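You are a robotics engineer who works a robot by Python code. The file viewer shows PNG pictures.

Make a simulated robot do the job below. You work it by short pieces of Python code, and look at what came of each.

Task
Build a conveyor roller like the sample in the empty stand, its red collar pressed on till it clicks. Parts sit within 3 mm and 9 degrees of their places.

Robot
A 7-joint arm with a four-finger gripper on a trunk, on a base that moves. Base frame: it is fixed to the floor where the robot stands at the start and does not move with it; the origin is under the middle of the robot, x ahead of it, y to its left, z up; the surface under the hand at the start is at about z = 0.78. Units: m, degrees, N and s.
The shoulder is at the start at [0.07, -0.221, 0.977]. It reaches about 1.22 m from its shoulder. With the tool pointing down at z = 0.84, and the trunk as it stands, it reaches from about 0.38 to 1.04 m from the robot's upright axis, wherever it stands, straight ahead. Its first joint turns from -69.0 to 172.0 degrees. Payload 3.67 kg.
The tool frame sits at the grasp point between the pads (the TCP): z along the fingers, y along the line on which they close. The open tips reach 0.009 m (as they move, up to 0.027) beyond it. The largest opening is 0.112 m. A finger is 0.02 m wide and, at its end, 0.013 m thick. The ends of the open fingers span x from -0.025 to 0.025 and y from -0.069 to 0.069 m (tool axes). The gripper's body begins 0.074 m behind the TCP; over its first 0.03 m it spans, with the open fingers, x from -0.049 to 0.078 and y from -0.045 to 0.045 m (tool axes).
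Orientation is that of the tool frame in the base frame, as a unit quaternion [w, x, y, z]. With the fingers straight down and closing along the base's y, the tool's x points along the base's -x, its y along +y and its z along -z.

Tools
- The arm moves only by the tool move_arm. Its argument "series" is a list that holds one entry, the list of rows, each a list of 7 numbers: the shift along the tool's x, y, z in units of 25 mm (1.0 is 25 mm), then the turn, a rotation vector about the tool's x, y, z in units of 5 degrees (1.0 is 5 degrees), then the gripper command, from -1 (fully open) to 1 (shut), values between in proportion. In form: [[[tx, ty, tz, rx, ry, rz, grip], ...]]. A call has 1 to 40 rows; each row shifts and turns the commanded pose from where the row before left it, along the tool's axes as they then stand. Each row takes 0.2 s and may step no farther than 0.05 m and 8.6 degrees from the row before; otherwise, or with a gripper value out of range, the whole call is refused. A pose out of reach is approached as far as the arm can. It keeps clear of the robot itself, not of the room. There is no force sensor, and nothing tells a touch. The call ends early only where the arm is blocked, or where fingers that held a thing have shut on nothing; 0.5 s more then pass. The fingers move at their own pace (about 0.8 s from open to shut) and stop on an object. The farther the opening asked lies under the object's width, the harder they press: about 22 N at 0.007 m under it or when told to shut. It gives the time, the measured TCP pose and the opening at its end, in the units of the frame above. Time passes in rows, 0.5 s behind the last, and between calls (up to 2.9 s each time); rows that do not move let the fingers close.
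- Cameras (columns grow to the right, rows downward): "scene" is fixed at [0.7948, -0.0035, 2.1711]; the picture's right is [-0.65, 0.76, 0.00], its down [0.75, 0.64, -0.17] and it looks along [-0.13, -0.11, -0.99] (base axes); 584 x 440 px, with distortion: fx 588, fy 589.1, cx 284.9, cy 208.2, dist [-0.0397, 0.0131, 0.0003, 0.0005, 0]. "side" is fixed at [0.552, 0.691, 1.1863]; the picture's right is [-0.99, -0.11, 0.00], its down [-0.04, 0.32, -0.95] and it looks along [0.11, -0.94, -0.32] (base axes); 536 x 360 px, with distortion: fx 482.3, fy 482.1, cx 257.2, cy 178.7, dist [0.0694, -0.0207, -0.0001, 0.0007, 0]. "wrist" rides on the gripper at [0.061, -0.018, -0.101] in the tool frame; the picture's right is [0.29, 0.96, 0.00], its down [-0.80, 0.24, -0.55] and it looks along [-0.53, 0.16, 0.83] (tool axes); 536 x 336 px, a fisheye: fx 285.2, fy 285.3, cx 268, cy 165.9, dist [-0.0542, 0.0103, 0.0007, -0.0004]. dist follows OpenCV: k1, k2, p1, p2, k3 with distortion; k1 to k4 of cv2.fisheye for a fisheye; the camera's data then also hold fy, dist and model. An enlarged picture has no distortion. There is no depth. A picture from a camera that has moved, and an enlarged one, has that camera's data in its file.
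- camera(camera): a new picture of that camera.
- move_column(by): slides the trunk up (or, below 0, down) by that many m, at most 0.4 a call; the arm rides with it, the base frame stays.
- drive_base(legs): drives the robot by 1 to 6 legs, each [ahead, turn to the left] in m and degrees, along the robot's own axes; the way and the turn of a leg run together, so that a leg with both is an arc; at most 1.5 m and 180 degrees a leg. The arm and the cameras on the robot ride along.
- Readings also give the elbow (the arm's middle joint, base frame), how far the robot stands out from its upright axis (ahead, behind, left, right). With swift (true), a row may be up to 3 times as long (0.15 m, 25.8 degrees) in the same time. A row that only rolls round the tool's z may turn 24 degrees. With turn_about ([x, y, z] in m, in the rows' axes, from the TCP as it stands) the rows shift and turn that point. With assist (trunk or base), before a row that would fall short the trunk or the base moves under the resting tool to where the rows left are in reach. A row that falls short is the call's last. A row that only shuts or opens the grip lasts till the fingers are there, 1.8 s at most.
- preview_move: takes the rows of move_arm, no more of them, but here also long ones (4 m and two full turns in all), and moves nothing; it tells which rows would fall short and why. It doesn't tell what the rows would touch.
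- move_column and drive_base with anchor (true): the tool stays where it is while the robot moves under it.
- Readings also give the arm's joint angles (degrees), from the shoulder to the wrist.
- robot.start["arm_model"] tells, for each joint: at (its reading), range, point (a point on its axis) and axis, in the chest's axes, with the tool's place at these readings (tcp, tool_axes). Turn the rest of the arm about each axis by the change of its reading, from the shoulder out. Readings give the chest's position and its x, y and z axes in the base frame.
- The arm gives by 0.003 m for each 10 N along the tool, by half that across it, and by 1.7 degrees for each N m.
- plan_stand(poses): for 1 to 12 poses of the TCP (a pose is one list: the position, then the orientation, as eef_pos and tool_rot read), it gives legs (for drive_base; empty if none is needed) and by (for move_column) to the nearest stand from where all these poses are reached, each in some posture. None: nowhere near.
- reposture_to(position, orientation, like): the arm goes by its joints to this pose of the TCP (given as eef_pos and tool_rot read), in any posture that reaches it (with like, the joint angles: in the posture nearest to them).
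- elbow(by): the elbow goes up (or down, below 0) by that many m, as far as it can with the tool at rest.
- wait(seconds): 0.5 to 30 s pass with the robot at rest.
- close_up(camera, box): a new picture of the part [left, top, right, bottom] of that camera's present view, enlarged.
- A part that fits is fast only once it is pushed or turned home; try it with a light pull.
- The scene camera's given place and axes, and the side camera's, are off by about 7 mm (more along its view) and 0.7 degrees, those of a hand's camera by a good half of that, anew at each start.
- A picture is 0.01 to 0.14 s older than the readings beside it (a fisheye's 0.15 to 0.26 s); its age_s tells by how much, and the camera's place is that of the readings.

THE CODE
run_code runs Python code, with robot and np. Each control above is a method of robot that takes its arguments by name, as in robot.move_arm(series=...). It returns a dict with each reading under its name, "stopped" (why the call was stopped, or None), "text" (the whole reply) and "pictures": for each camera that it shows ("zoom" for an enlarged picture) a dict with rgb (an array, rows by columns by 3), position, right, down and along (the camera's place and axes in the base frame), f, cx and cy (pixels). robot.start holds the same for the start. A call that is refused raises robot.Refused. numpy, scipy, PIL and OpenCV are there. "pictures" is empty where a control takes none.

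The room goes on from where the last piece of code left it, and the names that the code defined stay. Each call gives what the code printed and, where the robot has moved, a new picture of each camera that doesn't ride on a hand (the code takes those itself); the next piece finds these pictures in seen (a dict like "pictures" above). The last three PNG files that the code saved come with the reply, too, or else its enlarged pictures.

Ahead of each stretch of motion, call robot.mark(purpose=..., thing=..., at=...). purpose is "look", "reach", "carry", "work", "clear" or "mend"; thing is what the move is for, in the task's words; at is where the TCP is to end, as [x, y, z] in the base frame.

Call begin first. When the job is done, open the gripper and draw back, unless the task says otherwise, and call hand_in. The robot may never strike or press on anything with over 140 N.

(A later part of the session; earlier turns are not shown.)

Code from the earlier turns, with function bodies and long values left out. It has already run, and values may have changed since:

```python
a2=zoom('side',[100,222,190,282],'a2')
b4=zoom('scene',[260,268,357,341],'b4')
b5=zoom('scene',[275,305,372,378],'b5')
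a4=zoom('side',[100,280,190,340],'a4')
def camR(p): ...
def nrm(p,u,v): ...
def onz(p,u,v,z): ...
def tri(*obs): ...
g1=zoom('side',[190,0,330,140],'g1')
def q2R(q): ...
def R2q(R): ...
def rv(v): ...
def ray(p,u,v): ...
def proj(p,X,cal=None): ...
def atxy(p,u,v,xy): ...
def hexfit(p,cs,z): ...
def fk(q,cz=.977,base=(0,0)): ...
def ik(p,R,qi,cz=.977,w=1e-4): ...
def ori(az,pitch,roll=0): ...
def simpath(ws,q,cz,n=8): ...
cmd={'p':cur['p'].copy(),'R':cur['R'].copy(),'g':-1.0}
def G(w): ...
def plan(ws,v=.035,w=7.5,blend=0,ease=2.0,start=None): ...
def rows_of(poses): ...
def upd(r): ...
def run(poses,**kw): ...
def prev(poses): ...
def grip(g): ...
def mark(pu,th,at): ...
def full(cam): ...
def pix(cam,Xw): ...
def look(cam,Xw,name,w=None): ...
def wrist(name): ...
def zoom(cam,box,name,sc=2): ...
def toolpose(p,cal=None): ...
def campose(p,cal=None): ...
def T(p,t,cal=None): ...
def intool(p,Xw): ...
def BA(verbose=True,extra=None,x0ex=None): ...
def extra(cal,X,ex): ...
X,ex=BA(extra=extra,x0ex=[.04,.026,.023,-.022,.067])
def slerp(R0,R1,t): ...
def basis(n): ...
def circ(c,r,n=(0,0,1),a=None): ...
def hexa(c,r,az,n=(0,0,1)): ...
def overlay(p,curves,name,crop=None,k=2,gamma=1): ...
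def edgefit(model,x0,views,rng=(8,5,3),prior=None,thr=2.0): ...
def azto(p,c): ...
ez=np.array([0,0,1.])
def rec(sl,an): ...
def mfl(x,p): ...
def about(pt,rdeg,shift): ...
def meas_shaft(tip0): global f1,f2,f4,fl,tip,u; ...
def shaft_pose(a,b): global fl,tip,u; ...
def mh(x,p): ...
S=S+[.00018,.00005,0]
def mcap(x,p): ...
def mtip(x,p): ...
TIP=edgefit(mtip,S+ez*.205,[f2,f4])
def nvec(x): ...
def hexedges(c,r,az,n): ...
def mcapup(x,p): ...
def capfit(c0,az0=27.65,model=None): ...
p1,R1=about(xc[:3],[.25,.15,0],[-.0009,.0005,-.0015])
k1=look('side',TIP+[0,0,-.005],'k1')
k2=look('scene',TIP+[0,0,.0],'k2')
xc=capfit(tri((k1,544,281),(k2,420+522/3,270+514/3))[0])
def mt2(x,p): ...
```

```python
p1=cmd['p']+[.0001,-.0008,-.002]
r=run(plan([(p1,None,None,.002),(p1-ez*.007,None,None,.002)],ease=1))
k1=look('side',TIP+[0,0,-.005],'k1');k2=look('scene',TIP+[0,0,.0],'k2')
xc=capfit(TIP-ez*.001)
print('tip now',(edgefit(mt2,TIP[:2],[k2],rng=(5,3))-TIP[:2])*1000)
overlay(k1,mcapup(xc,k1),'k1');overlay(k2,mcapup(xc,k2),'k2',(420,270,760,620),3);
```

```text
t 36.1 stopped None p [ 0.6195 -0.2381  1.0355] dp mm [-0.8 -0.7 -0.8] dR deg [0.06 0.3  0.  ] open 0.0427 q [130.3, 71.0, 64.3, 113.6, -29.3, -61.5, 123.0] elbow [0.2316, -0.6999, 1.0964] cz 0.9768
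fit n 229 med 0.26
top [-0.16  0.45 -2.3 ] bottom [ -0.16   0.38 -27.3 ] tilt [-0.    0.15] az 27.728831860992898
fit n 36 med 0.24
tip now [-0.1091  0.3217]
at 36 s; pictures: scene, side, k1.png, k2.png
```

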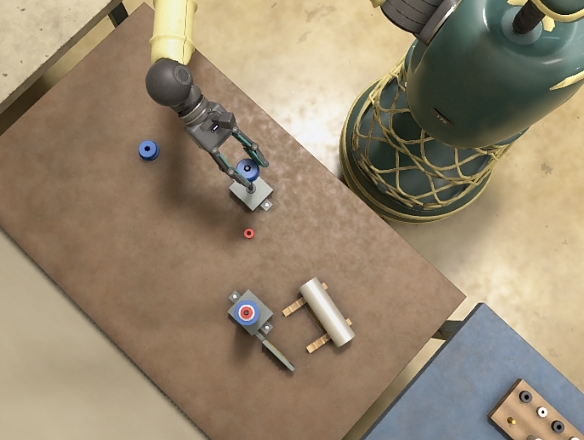

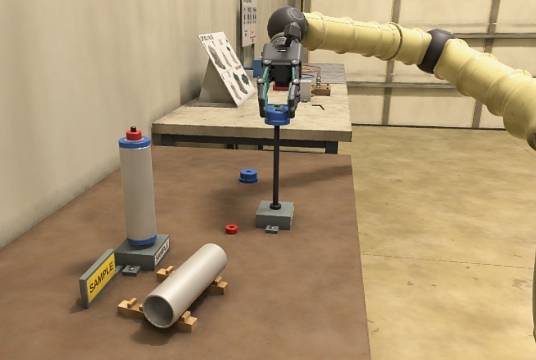

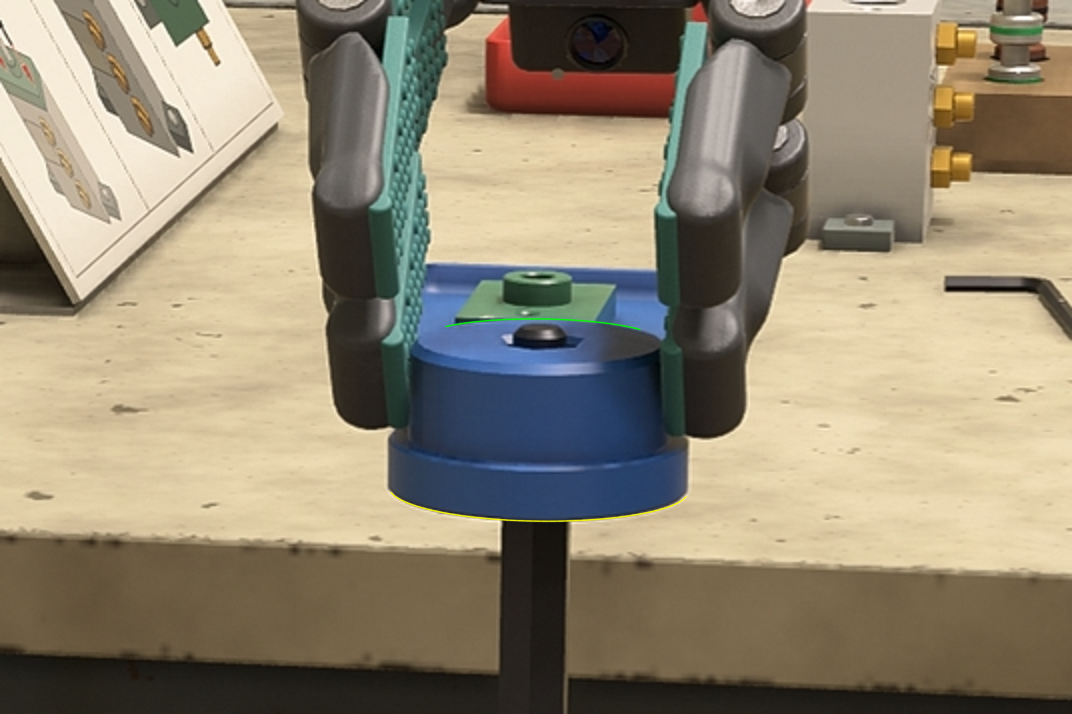

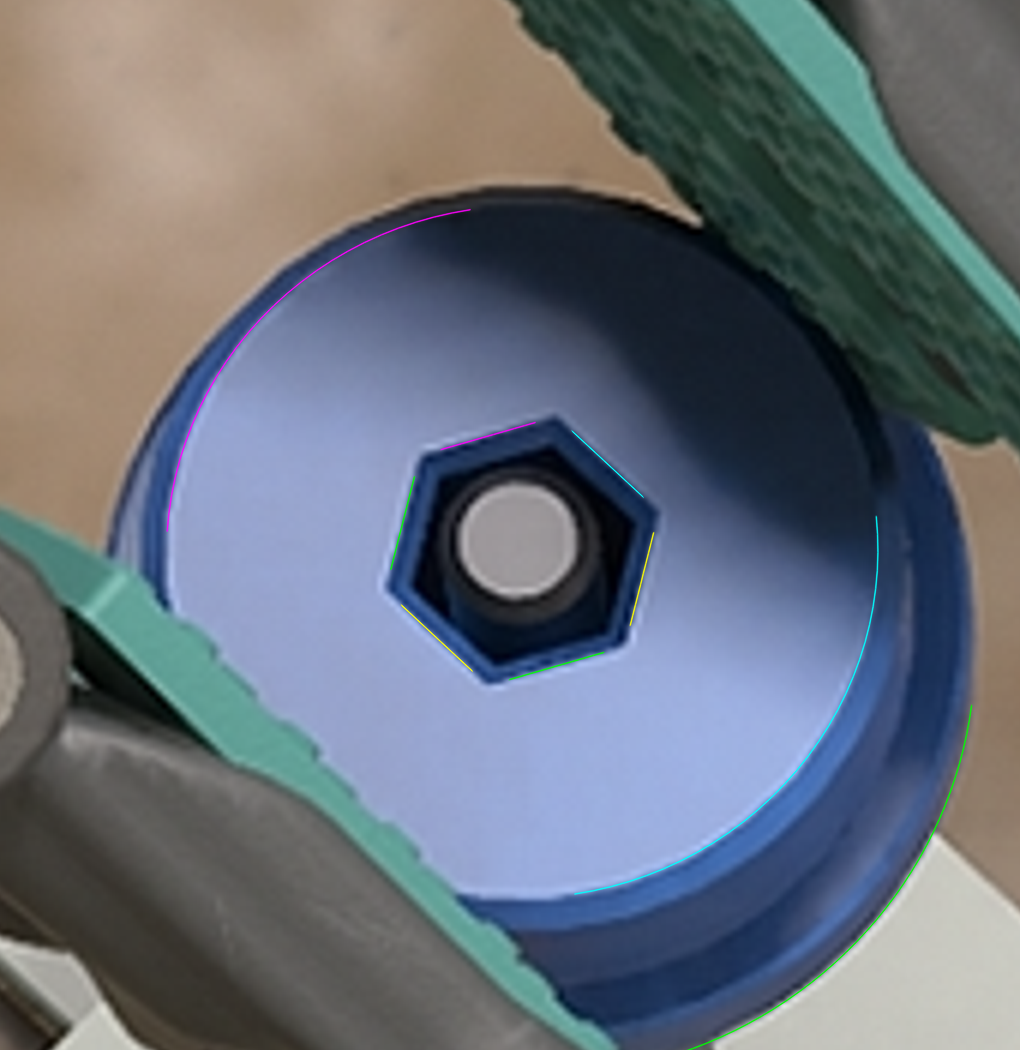

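```python
p1=cmd['p']+[.0005,-.0004,-.170]
P=plan([(cmd['p']-ez*.02,None,None,.008),(p1+ez*.012,None,None,.018),(p1,None,None,.006)],ease=2)
r=prev(P)
mark('carry','lower blue cap',p1)
r=run(P)
k1=look('side',S+[0,0,.025],'k1');k2=look('scene',S+[0,0,.1],'k2')
xc=capfit(S+ez*.034);print((xc[:3]-S)*1000)
print('tip now',(edgefit(mt2,TIP[:2],[k2],rng=(8,5,3))-TIP[:2])*1000)
overlay(k1,mcapup(xc,k1),'k1');
```

```text
15 every row is in reach
t 39.4 stopped None p [ 0.6209 -0.2386  0.8655] dp mm [ 0.1 -0.8 -0.8] dR deg [0.06 0.3  0.  ] open 0.0427 q [118.2, 73.3, 59.2, 117.6, -34.4, -51.4, 112.0] elbow [0.2376, -0.7109, 1.0474] cz 0.9768
fit n 199 med 0.48
top [   0.45   -0.01 -171.39] bottom [   0.54    0.02 -196.39] tilt [-0.21 -0.07] az 28.528914614501677
[ 0.0341 -0.0428 34.8546]
fit n 36 med 0.01
tip now [-0.122   0.0194]
at 40 s; pictures: scene, side, k2.png, k1.png
```

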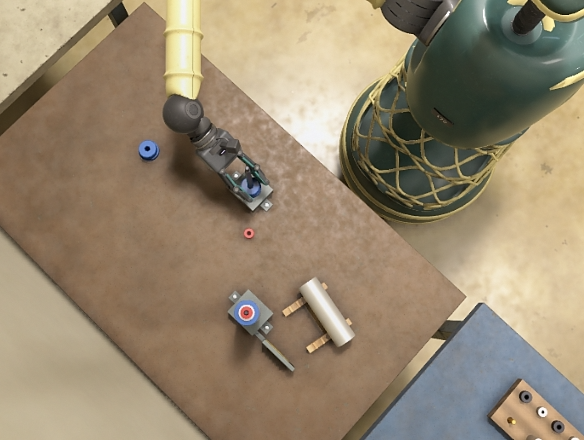

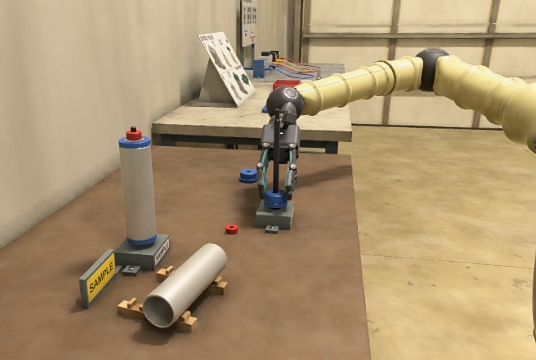

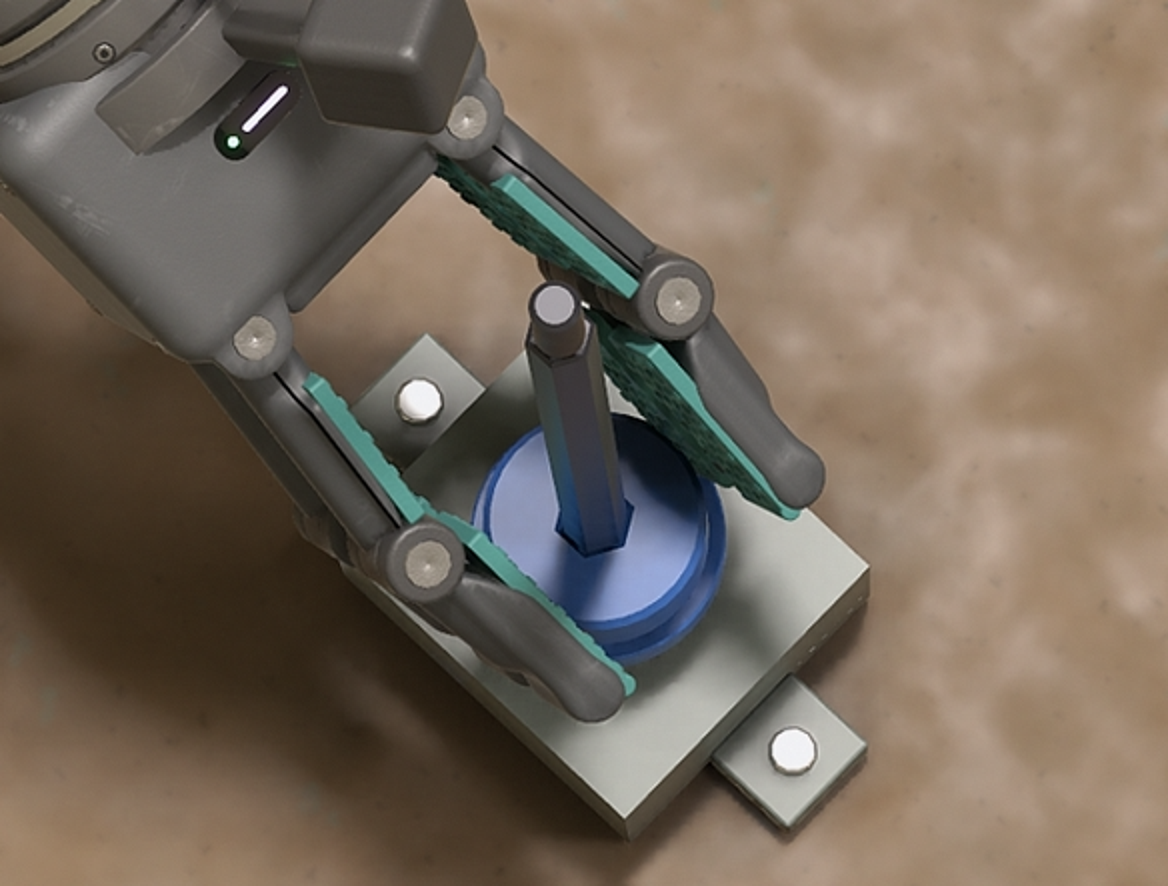

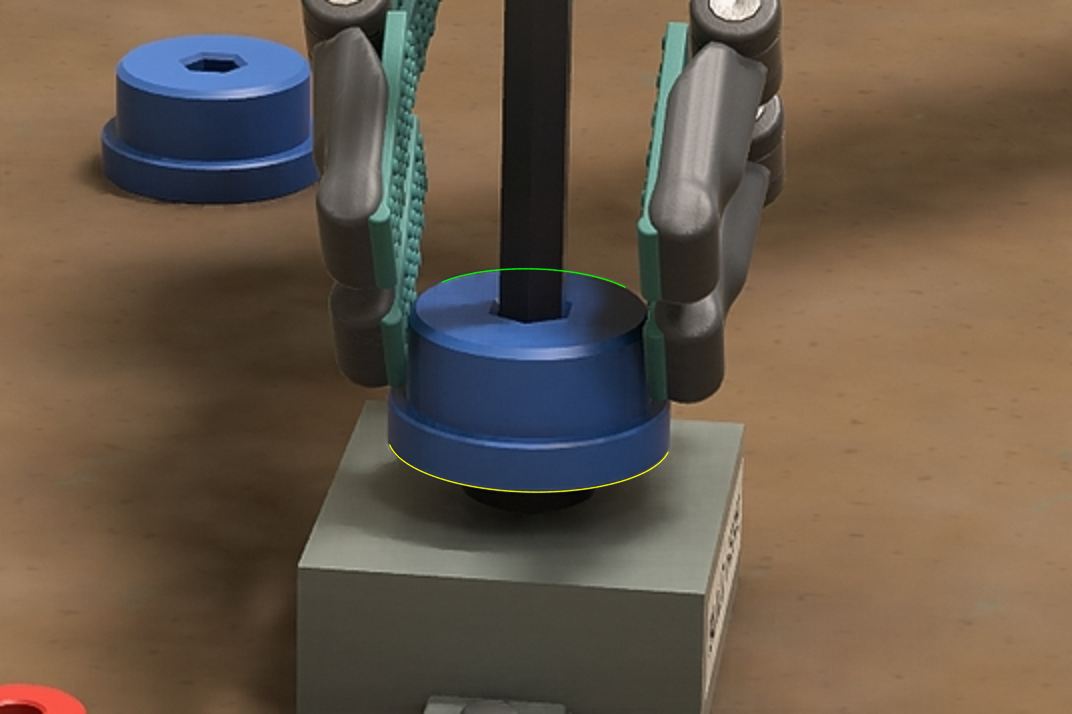

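```python
def mtube(x,p):
    A_=np.array([x[0],x[1],x[4]]);B_=np.array([x[2],x[3],x[4]]);n=(B_-A_)/np.linalg.norm(B_-A_);o,_=campose(p)
    if p is a4: return [circ(B_-n*.0005,x[5],n,np.arange(20,170,4)),circ(B_-n*.0008,x[6],n,np.arange(170,370,5))]
    w=o-A_;w-=n*(w@n);dd=np.linalg.norm(w);w/=dd;s=np.cross(n,w);ca=x[5]/dd;t=(.05,.85) if p is b4 else (.4,.95)
    L=[np.linspace(A_+(B_-A_)*t[0],A_+(B_-A_)*t[1],30)+x[5]*(w*ca+sg*s*np.sqrt(1-ca*ca)) for sg in(1,-1)]
    if p is b4: L.append(circ(A_,x[5]-.0005,n,np.arange(200,340,6)))
    return L
xt=edgefit(mtube,[*X['tube_s'][:2],*X['tube_e'][:2],.8195,.025,.022],[a4,b4,b5]);print(xt)
TA=np.array([xt[0],xt[1],xt[4]]);TB=np.array([xt[2],xt[3],xt[4]]);LT=np.linalg.norm(TB-TA);azT=np.degrees(np.arctan2(*(TB-TA)[1::-1]));print(LT,azT)
gT=(TA+TB)/2+ez*.008;RT=ori(azT,90)
p1=cmd['p']-ez*.0015
P=[(p1,cmd['R'],1.0),(p1,cmd['R'],1.0)]
run(P)
R0=cmd['R'].copy();st=dict(cmd);st['g']=G(.064)
P=[(p1,R0,G(.064))]+plan([([.622,-.298,.885],R0,None,.025),([.66,-.28,1.07],slerp(R0,RT,.35)),([.715,.03,1.03],slerp(R0,RT,.95)),(gT+ez*.14,RT)],blend=2,v=.04,start=st)
r=prev(P)
if 'every row is in reach' in r['text']:
    mark('clear','lower blue cap',[.622,-.298,.885]);run(P[:1])
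    mark('reach','tube',gT);r=run(P[1:])
    k1=look('side',S+[0,0,.025],'k1');wrist('w1')
```

```text
fit n 214 med 0.25
[0.7011 0.0102 0.7425 0.1642 0.8188 0.0249 0.0217]
0.1594634925814519 74.9606593561162
t 40.0 stopped None p [ 0.6203 -0.2388  0.8651] dp mm [-0.5 -1.   0.3] dR deg [ 0.17  0.27 -0.11] open 0.0427 q [118.1, 73.3, 59.1, 117.6, -34.3, -51.4, 111.8] elbow [0.2376, -0.7109, 1.0474] cz 0.9768
21 every row is in reach
t 40.6 stopped None p [ 0.6213 -0.238   0.8661] dp mm [ 0.5 -0.2  1.3] dR deg [ 0.17  0.27 -0.11] open 0.0637 q [118.1, 73.2, 59.1, 117.5, -34.3, -51.3, 111.9] elbow [0.2398, -0.7124, 1.0479] cz 0.9768
t 45.1 stopped None p [0.7213 0.0888 0.9658] dp mm [-0.5  1.6 -1. ] dR deg [-0.05  0.25  0.18] open 0.0637 q [138.3, 7.5, 48.0, 91.5, -37.3, -66.9, 158.4] elbow [0.4325, -0.2626, 1.3488] cz 0.9772
at 45 s; pictures: scene, side, k1.png, w1.png
```

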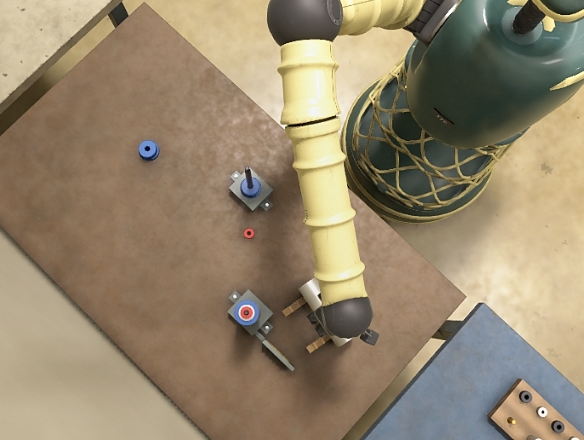

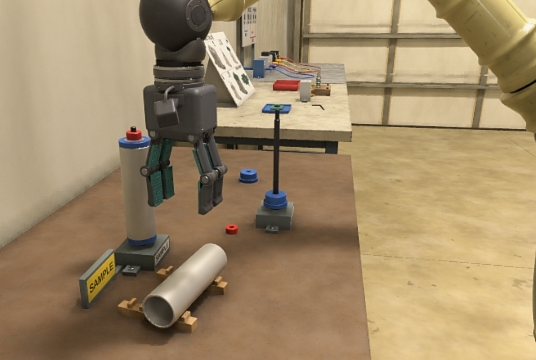

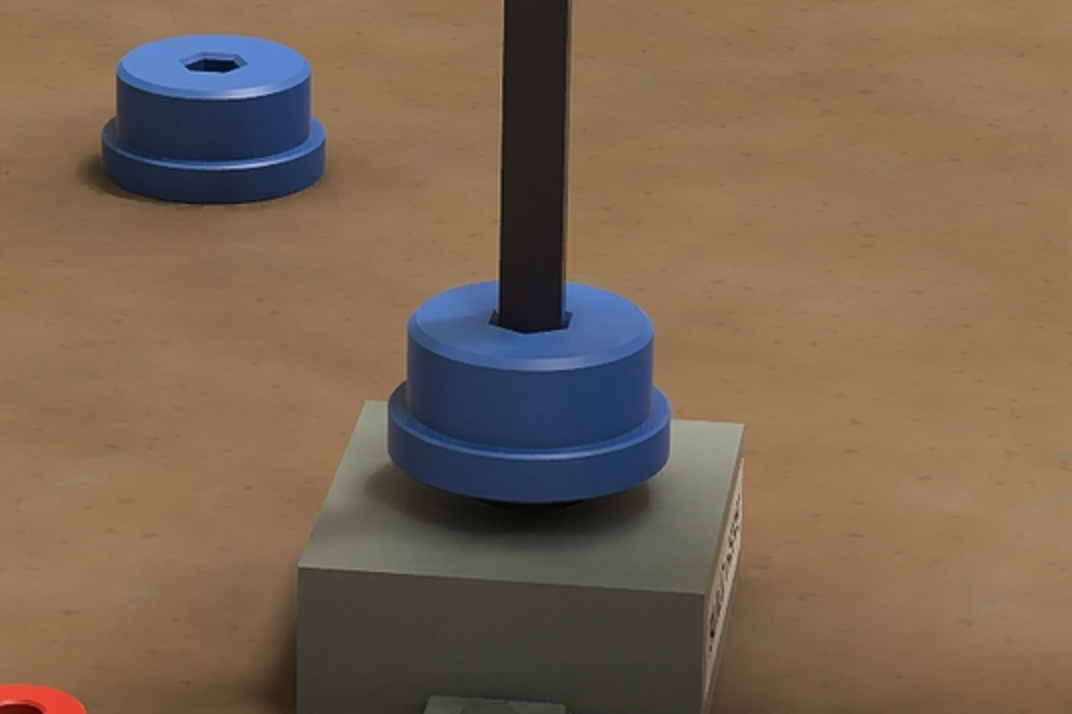

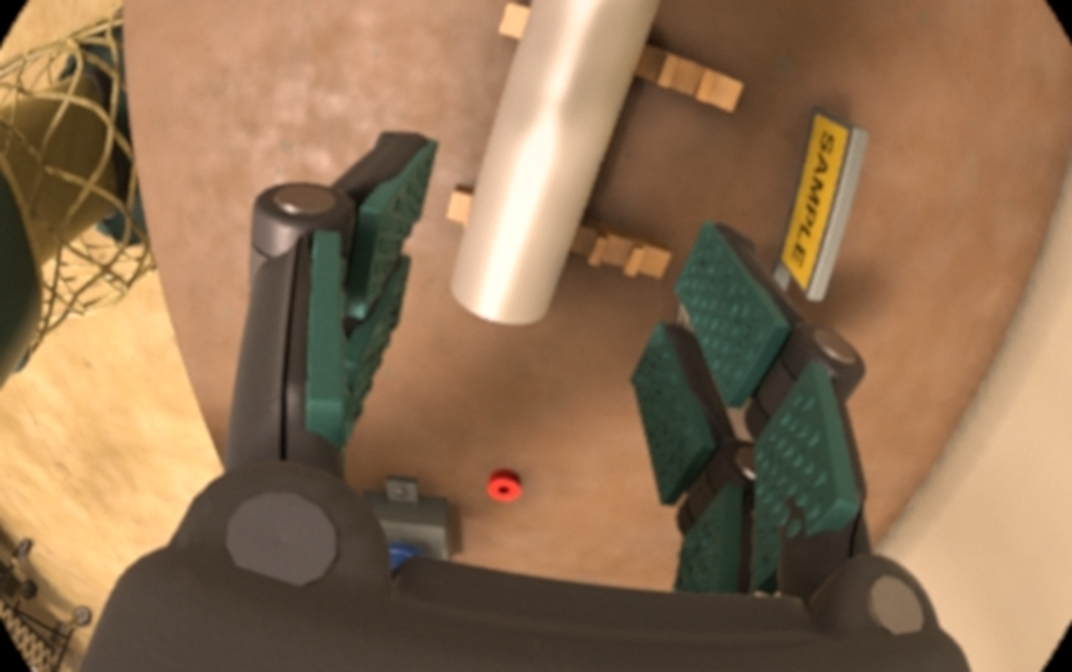

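```python
def mlow(x,p):
    c=np.array([S[0],S[1],x[0]]);a=azto(p,c);return [circ(c,.0248,ez,a+np.arange(-80,81,3))]
print('lower cap bottom',(edgefit(mlow,[S[2]+.0085],[k1])-S[2])*1000)
SA=np.mean([X['sa_c%d'%i] for i in(1,2,3,4)],0)
print('sample',(edgefit(lambda x,p:[circ([SA[0],SA[1],x[0]],.0248,ez,azto(p,SA)+np.arange(-80,81,3))],[S[2]+.0085],[a2])-S[2])*1000)
P=plan([(gT+ez*.03,None),(gT,None,None,.015)],ease=1.5);P+=[(gT,cmd['R'],1.0)]
r=prev(P)
if 'every row is in reach' in r['text']:
    r=run(P);wrist('w1');e1=look('side',gT,'e1',150)
```

```text
fit n 54 med 0.5
lower cap bottom [8.4222]
fit n 54 med 0.5
sample [8.7398]
8 every row is in reach
t 48.4 stopped None p [0.7202 0.0865 0.8271] dp mm [-1.6 -0.7  0.3] dR deg [ 0.04  0.32 -0.24] open 0.0494 q [136.0, -0.6, 35.8, 96.1, -31.1, -50.3, 154.1] elbow [0.4501, -0.1957, 1.3303] cz 0.9772
at 48 s; pictures: scene, side, w1.png, e1.png
```

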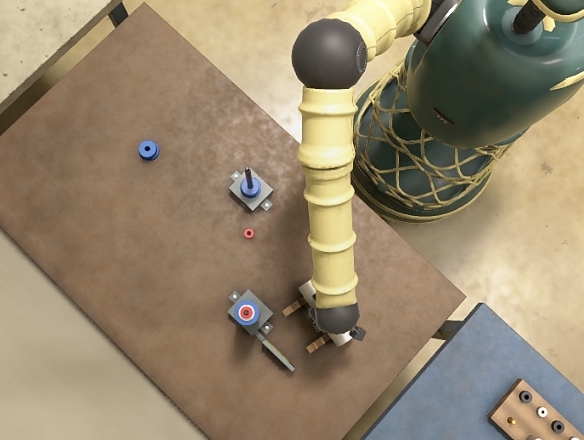

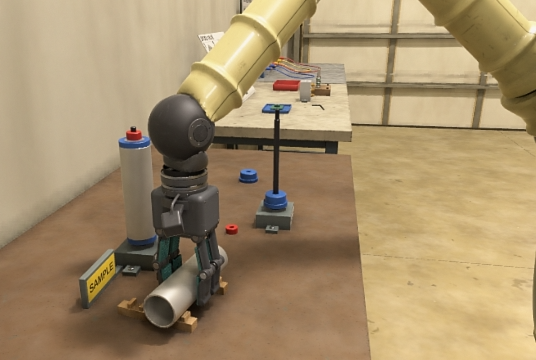

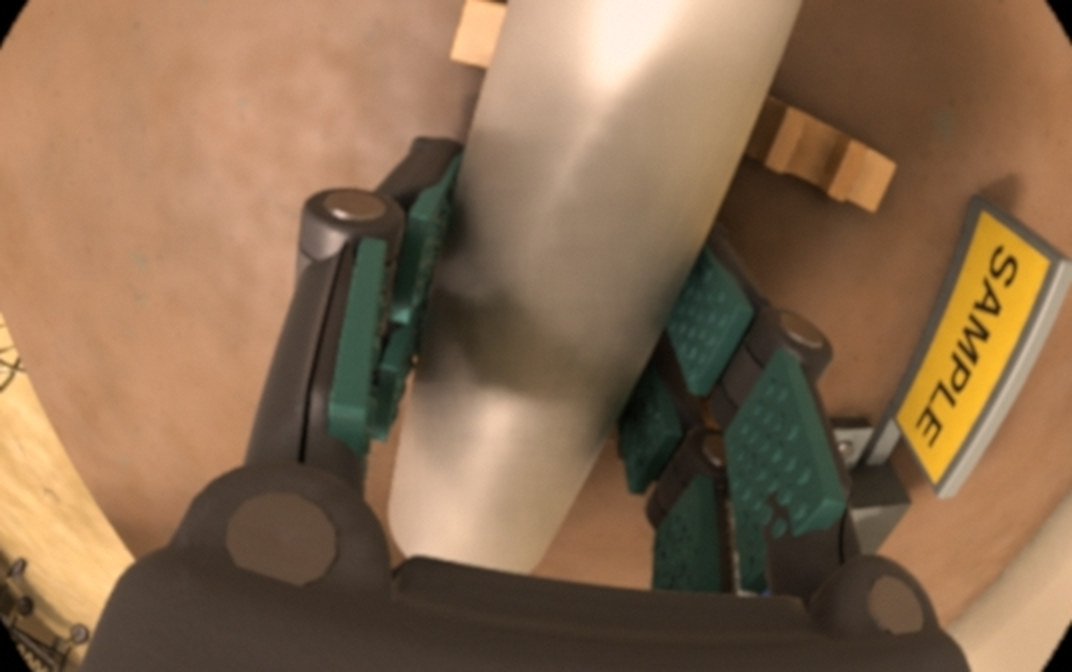

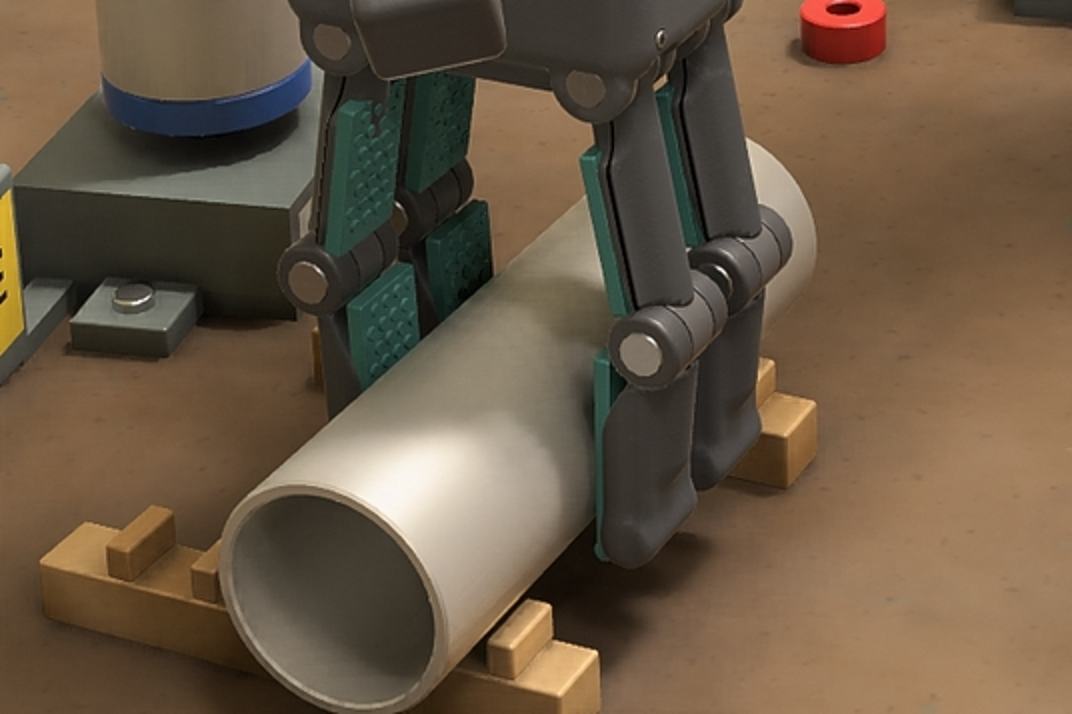

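```python
R0=cmd['R'].copy();Rv=ori(azT,0)
pv=TIP+ez*(.08+.008)-Rv@[0,0,.008]
P=plan([(cmd['p']+ez*.07,None,None,.025),([.70,.01,1.10],slerp(R0,Rv,.45)),(pv+[.012,.045,.035],Rv),(pv+ez*.03,None,None,.025),(pv,None,None,.015)],blend=2,v=.038,w=7)
r=prev(P)
if 'every row is in reach' in r['text']:
    mark('carry','tube',pv-ez*.197);r=run(P)
    k1=look('side',TIP+[0,0,.02],'k1');k2=look('scene',TIP+[0,0,.08],'k2');k3=look('side',TIP+[0,0,.15],'k3')
```

```text
22 every row is in reach
t 54.0 stopped None p [ 0.6173 -0.2411  1.1037] dp mm [-0.7 -0.3 -0.4] dR deg [-0.13  0.31 -0.18] open 0.0494 q [126.6, 80.9, 66.1, 121.1, 0.0, -35.8, 103.6] elbow [0.1719, -0.732, 1.0337] cz 0.9782
at 54 s; pictures: scene, side, k1.png, k2.png, k3.png
```

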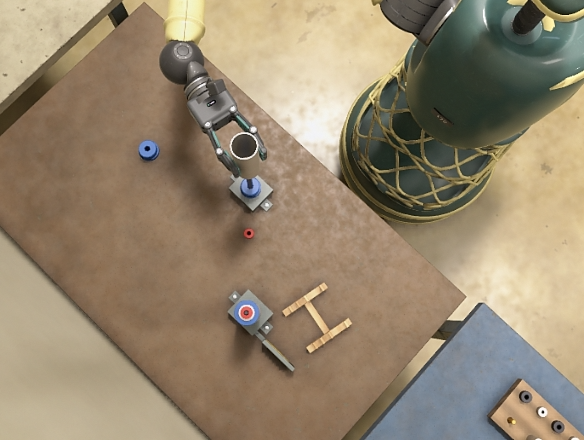

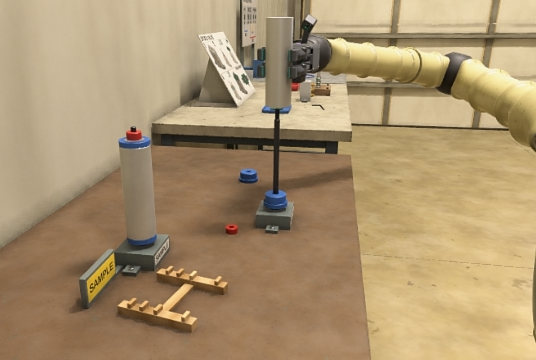

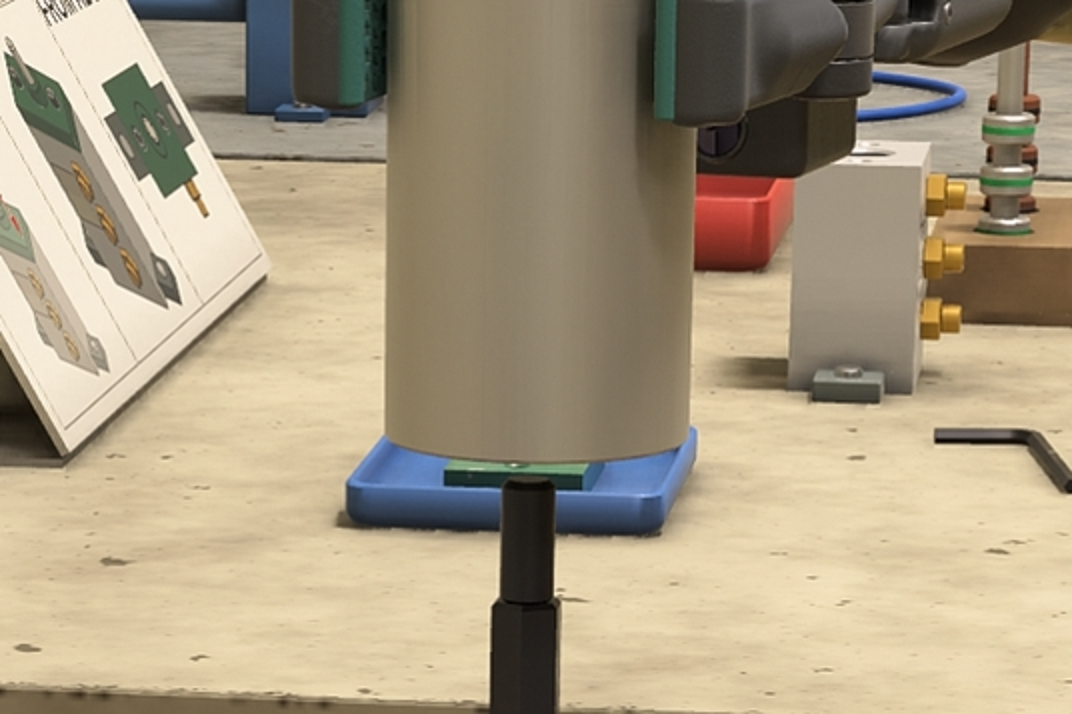

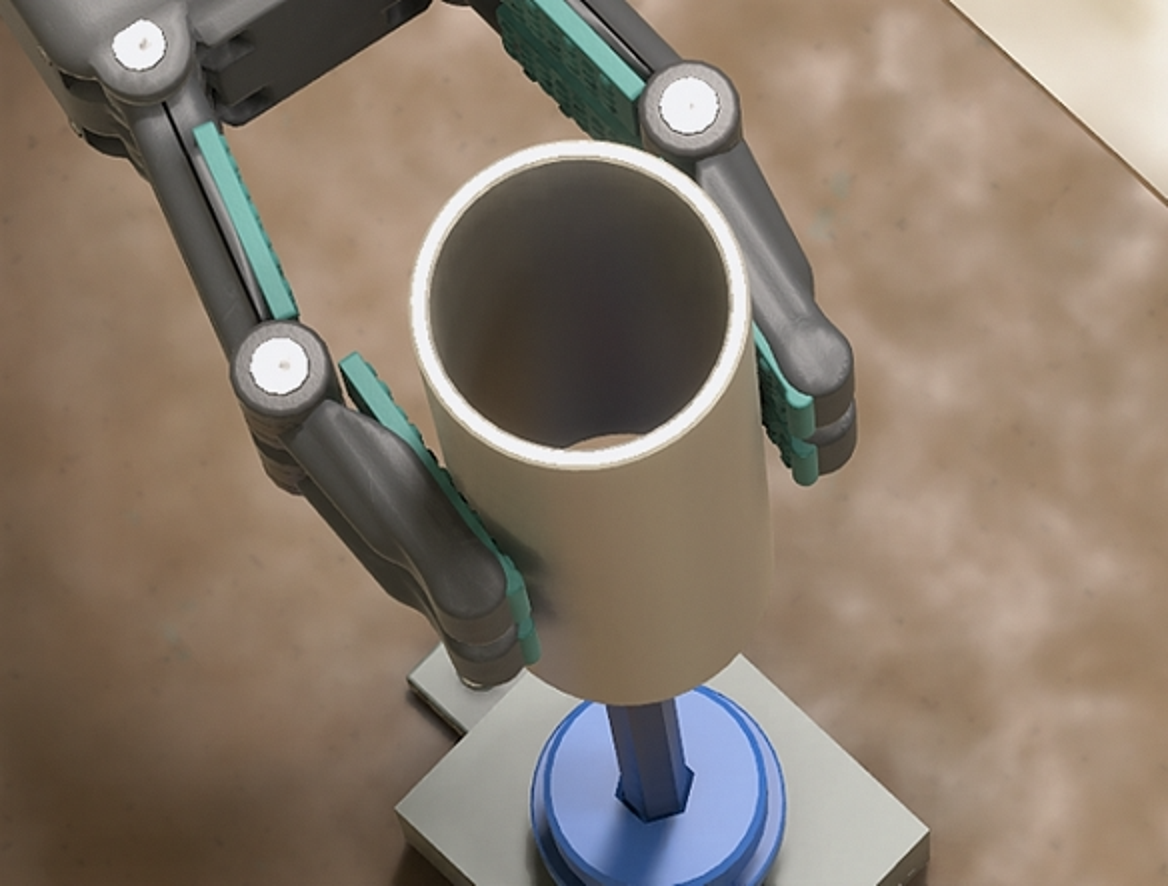

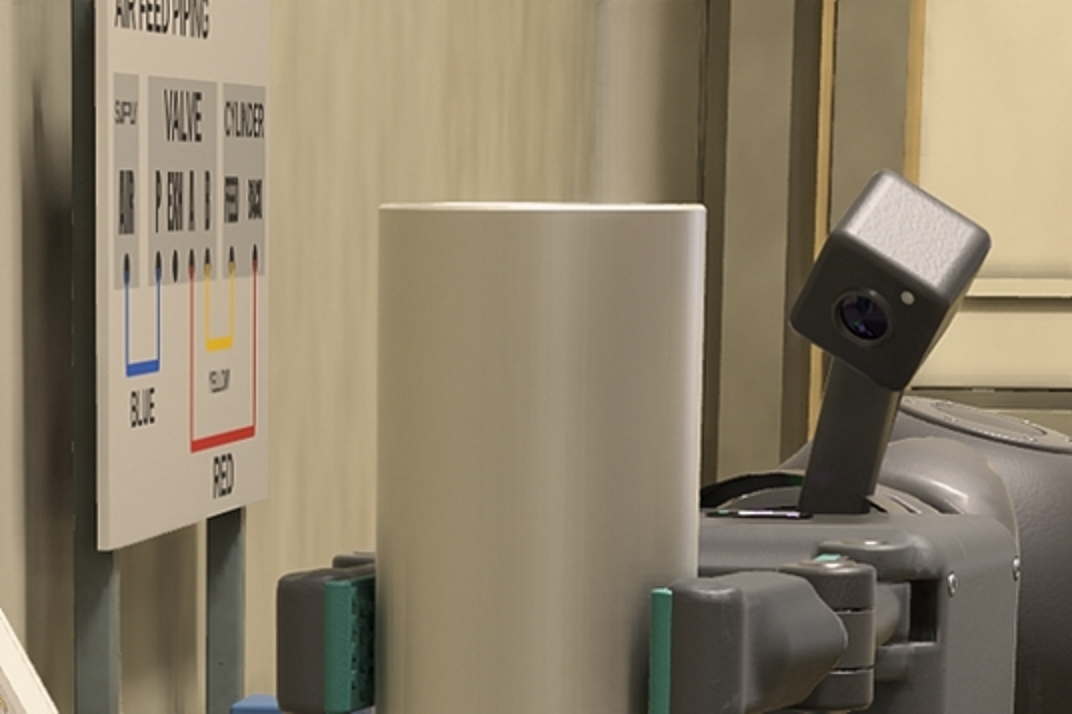

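```python
def mtv(x,p):
    B=np.array(x[:3]);Tp=np.array([x[3],x[4],x[2]+.1595]);n=(Tp-B)/np.linalg.norm(Tp-B);a=azto(p,S)
    if p['cam']=='scene': return [circ(Tp-n*.0005,x[5],n,np.arange(0,360,5)),circ(B+n*.0005,.0249,n,a+np.arange(-30,50,2))]
    if p is k1: return [circ(B+n*.0005,.0249,n,a+np.arange(-80,81,3))]+[np.linspace(circ(B+n*.004,.0249,n,[a+s])[0],circ(B+n*.035,.0249,n,[a+s])[0],15) for s in(88.5,-88.5)]
    return [np.linspace(circ(Tp-n*.004,.0249,n,[a+s])[0],circ(Tp-n*.035,.0249,n,[a+s])[0],15) for s in(88.5,-88.5)]
def tubefit(B,Tp,rng=(14,8,5,3)):
    x=edgefit(mtv,[*B,*Tp[:2],.0222],[k1,k2,k3],rng=rng)
    print('bottom',((x[:3]-S)*1000).round(2),'top',((x[3:5]-S[:2])*1000).round(2),'lean',np.degrees((x[3:5]-x[:2])/.16).round(2),x[5]);return x
B0=tri((k1,537,436),(k2,630,560))[0];xt=tubefit(B0,onz(k2,581,304,B0[2]+.16))
ln=np.degrees((xt[3:5]-xt[:2])/.16)
p1,R1=about(xt[:3],[ln[1],-ln[0],0],S+ez*(.033+.004)-xt[:3])
P=plan([([p1[0],p1[1],cmd['p'][2]-.04],R1),(p1+ez*.015,None),(p1,None,None,.008)],v=.025)
if abs(ln).max()<2 and np.linalg.norm((xt[:3]-S)[:2])<.006 and 'every row' in prev(P)['text']:
    r=run(P)
    k1=look('side',S+[0,0,.04],None);k2=look('scene',S+[0,0,.11],None);k3=look('side',S+[0,0,.18],None)
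    xt=tubefit(S+ez*.037,S)
    overlay(k1,mtv(xt,k1),'k1');overlay(k2,mtv(xt,k2),'k2');overlay(k3,mtv(xt,k3),'k3')
```

```text
fit n 219 med 0.26
bottom [ -1.54   1.65 213.16] top [-1.4   2.54] lean [0.05 0.32] 0.02181846136812054
11 every row is in reach
t 56.5 stopped None p [ 0.62   -0.241   0.9282] dp mm [0.5 1.9 0.3] dR deg [-0.14  0.08 -0.07] open 0.0494 q [110.6, 82.0, 61.5, 122.5, 9.9, -35.8, 75.7] elbow [0.173, -0.7306, 0.9987] cz 0.9766
fit n 223 med 0.25
bottom [ 1.76  0.66 37.85] top [1.2  0.49] lean [-0.2  -0.06] 0.02186069489606288
at 56 s; pictures: scene, side, k1.png, k2.png, k3.png
```

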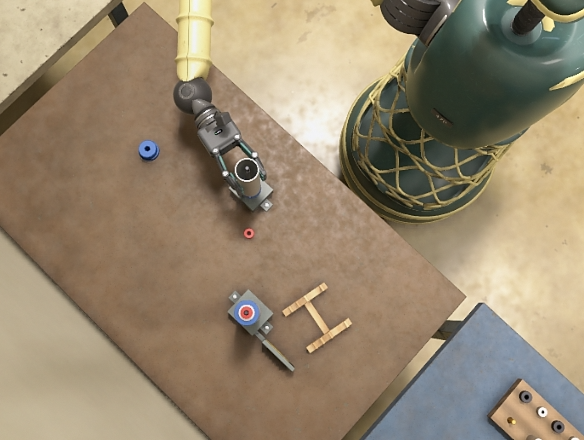

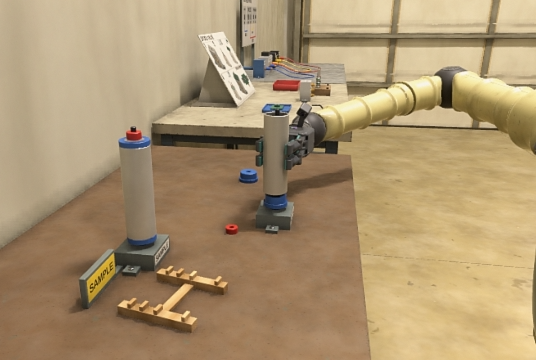

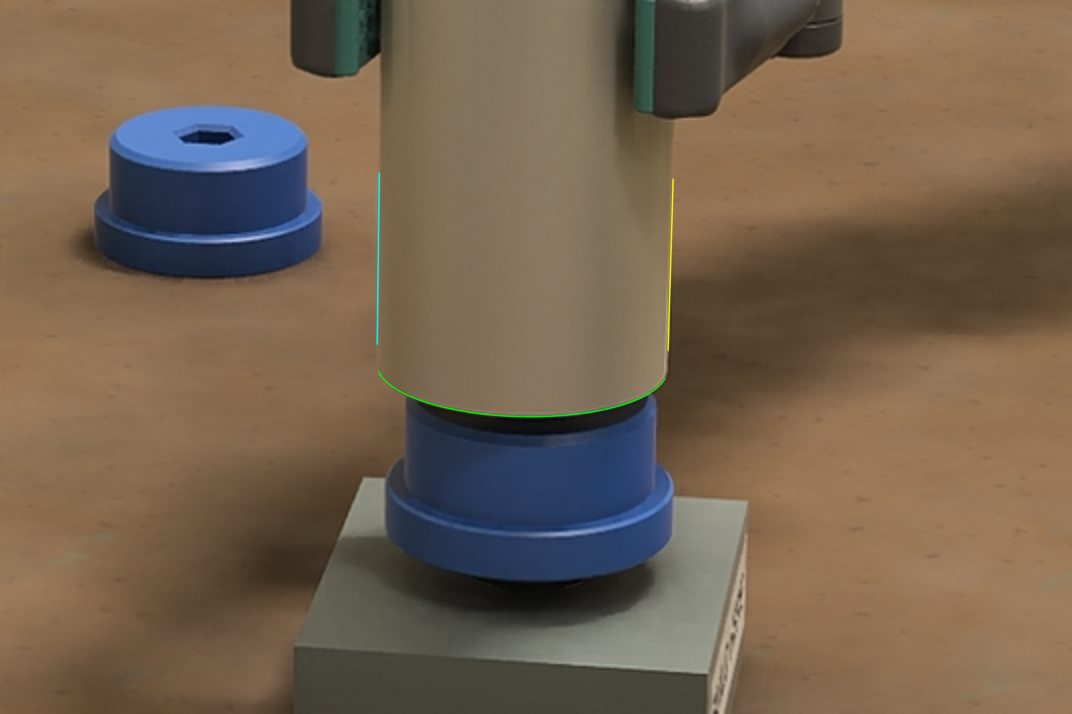

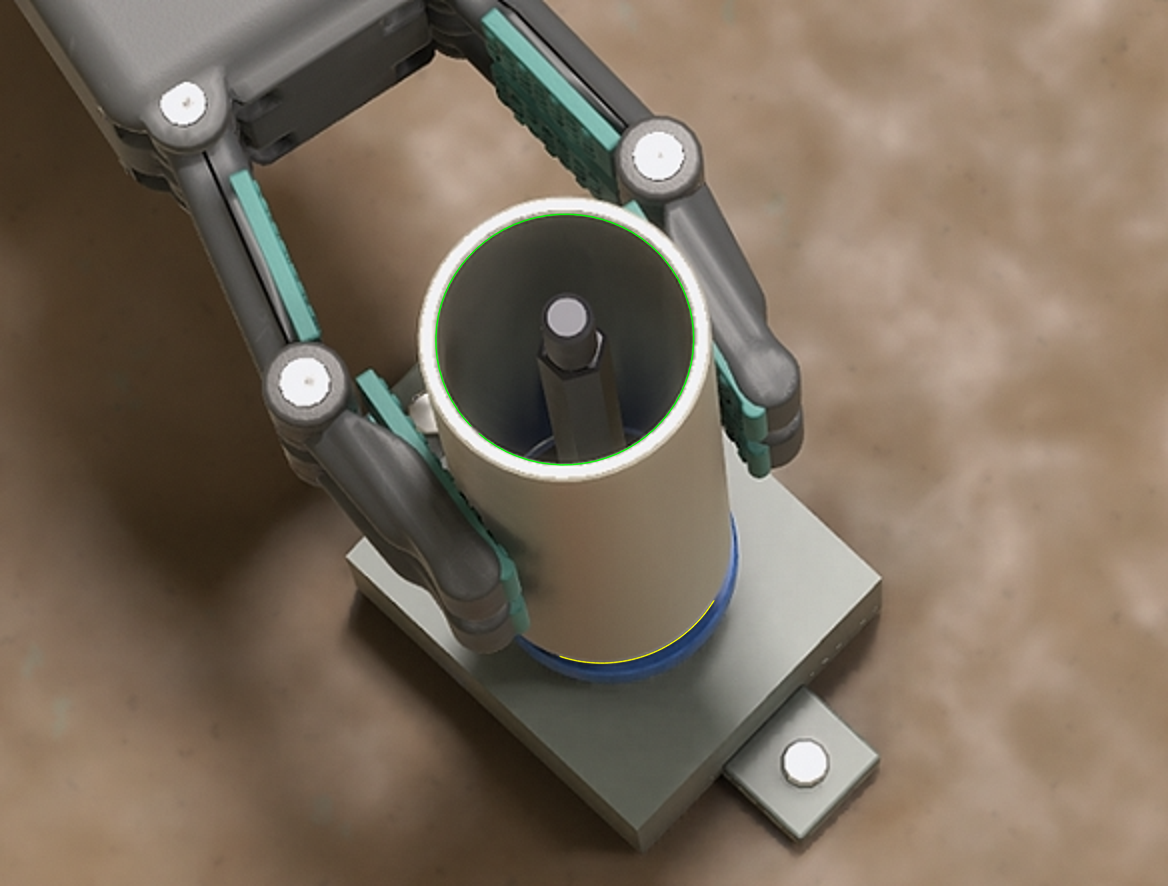

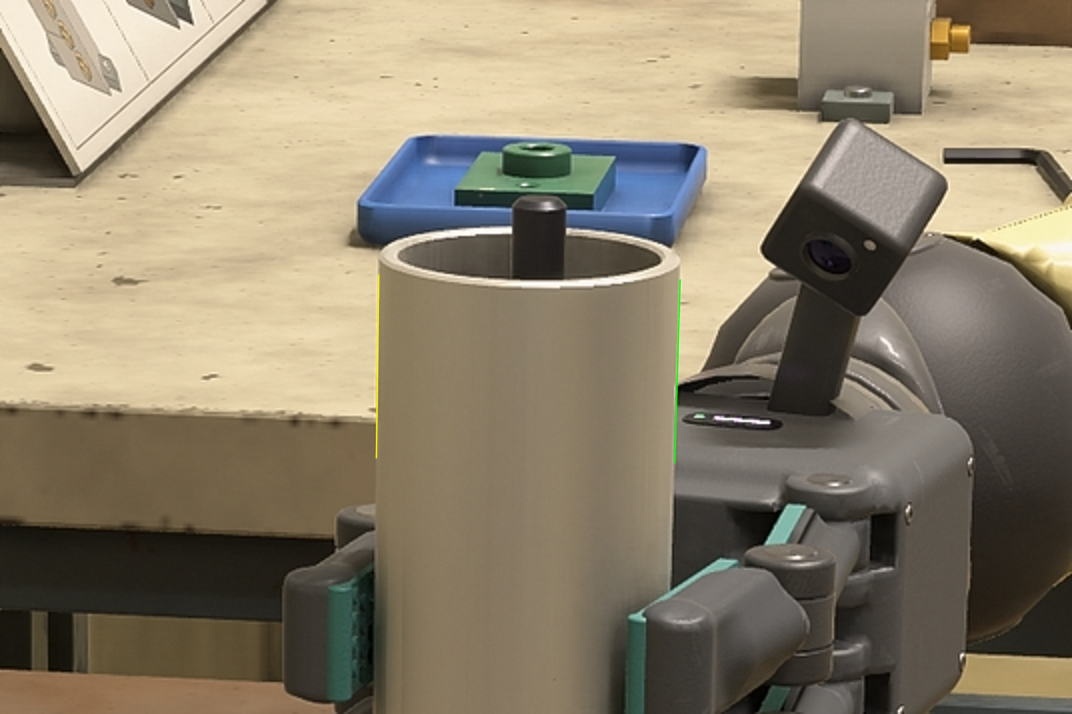

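```python
p1,R1=about(xt[:3],[0,.1,0],[-.0016,-.0006,-.002])
r=run(plan([(p1,R1,None,.002),(p1-ez*.007,None,None,.002)],ease=1))
k1=look('side',S+[0,0,.04],None);k2=look('scene',S+[0,0,.11],None);k3=look('side',S+[0,0,.18],None)
xt=tubefit(S+ez*.029,S)
overlay(k1,mtv(xt,k1),'k1');
```

```text
t 57.9 stopped None p [ 0.6179 -0.2429  0.9183] dp mm [-0.2  0.6 -0.6] dR deg [-0.14 -0.02  0.16] open 0.0494 q [110.0, 82.1, 61.2, 122.5, 10.3, -36.0, 74.3] elbow [0.1741, -0.731, 0.9956] cz 0.9766
fit n 215 med 0.26
bottom [-0.12 -0.32 28.85] top [-0.73 -0.46] lean [-0.22 -0.05] 0.021869818193152608
at 58 s; pictures: scene, side, k1.png
```

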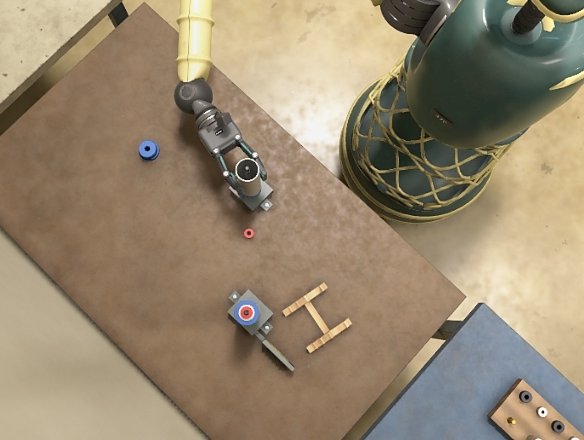

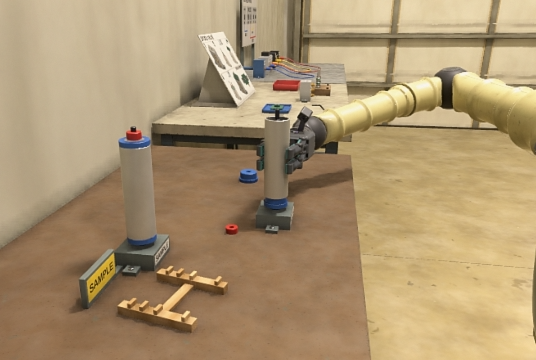

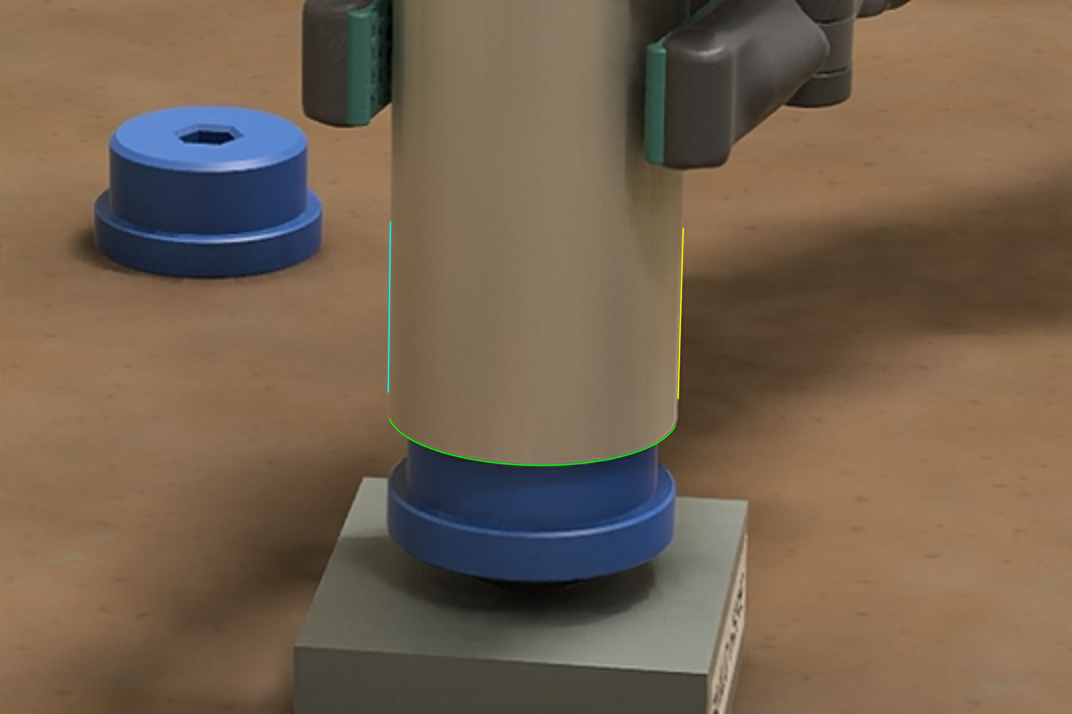

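```python
p1=cmd['p']+[.0002,.0002,-.0127]
r=run(plan([(p1,None,None,.004)],ease=1))
k1=look('side',S+[0,0,.04],None);k2=look('scene',S+[0,0,.11],None);k3=look('side',S+[0,0,.18],None)
xt=tubefit(S+ez*.0165,S)
overlay(k1,mtv(xt,k1),'k1');
k4=look('side',cmd['p']+cmd['R']@[0,0,-.08],'k4',130)
# the hand's underside box, from the first picture
for uv in[(330,298),(330,165)]:
    o,d=ray(g1,*uv);print(intool(g1,o+d*((.008-o[1])/d[1])))
```

```text
t 59.2 stopped None p [ 0.6178 -0.2434  0.9071] dp mm [-0.5 -0.1  0.9] dR deg [-0.01  0.08 -0.07] open 0.0494 q [108.9, 81.9, 60.7, 122.3, 11.3, -36.3, 72.2] elbow [0.1744, -0.7338, 0.994] cz 0.9767
fit n 217 med 0.29
bottom [-0.43 -0.5  17.23] top [-1.  -0.9] lean [-0.2  -0.14] 0.021952285300794593
[-0.0483  0.0129 -0.0845]
[-0.0476  0.0129 -0.1191]
at 59 s; pictures: scene, side, k1.png, k4.png
```

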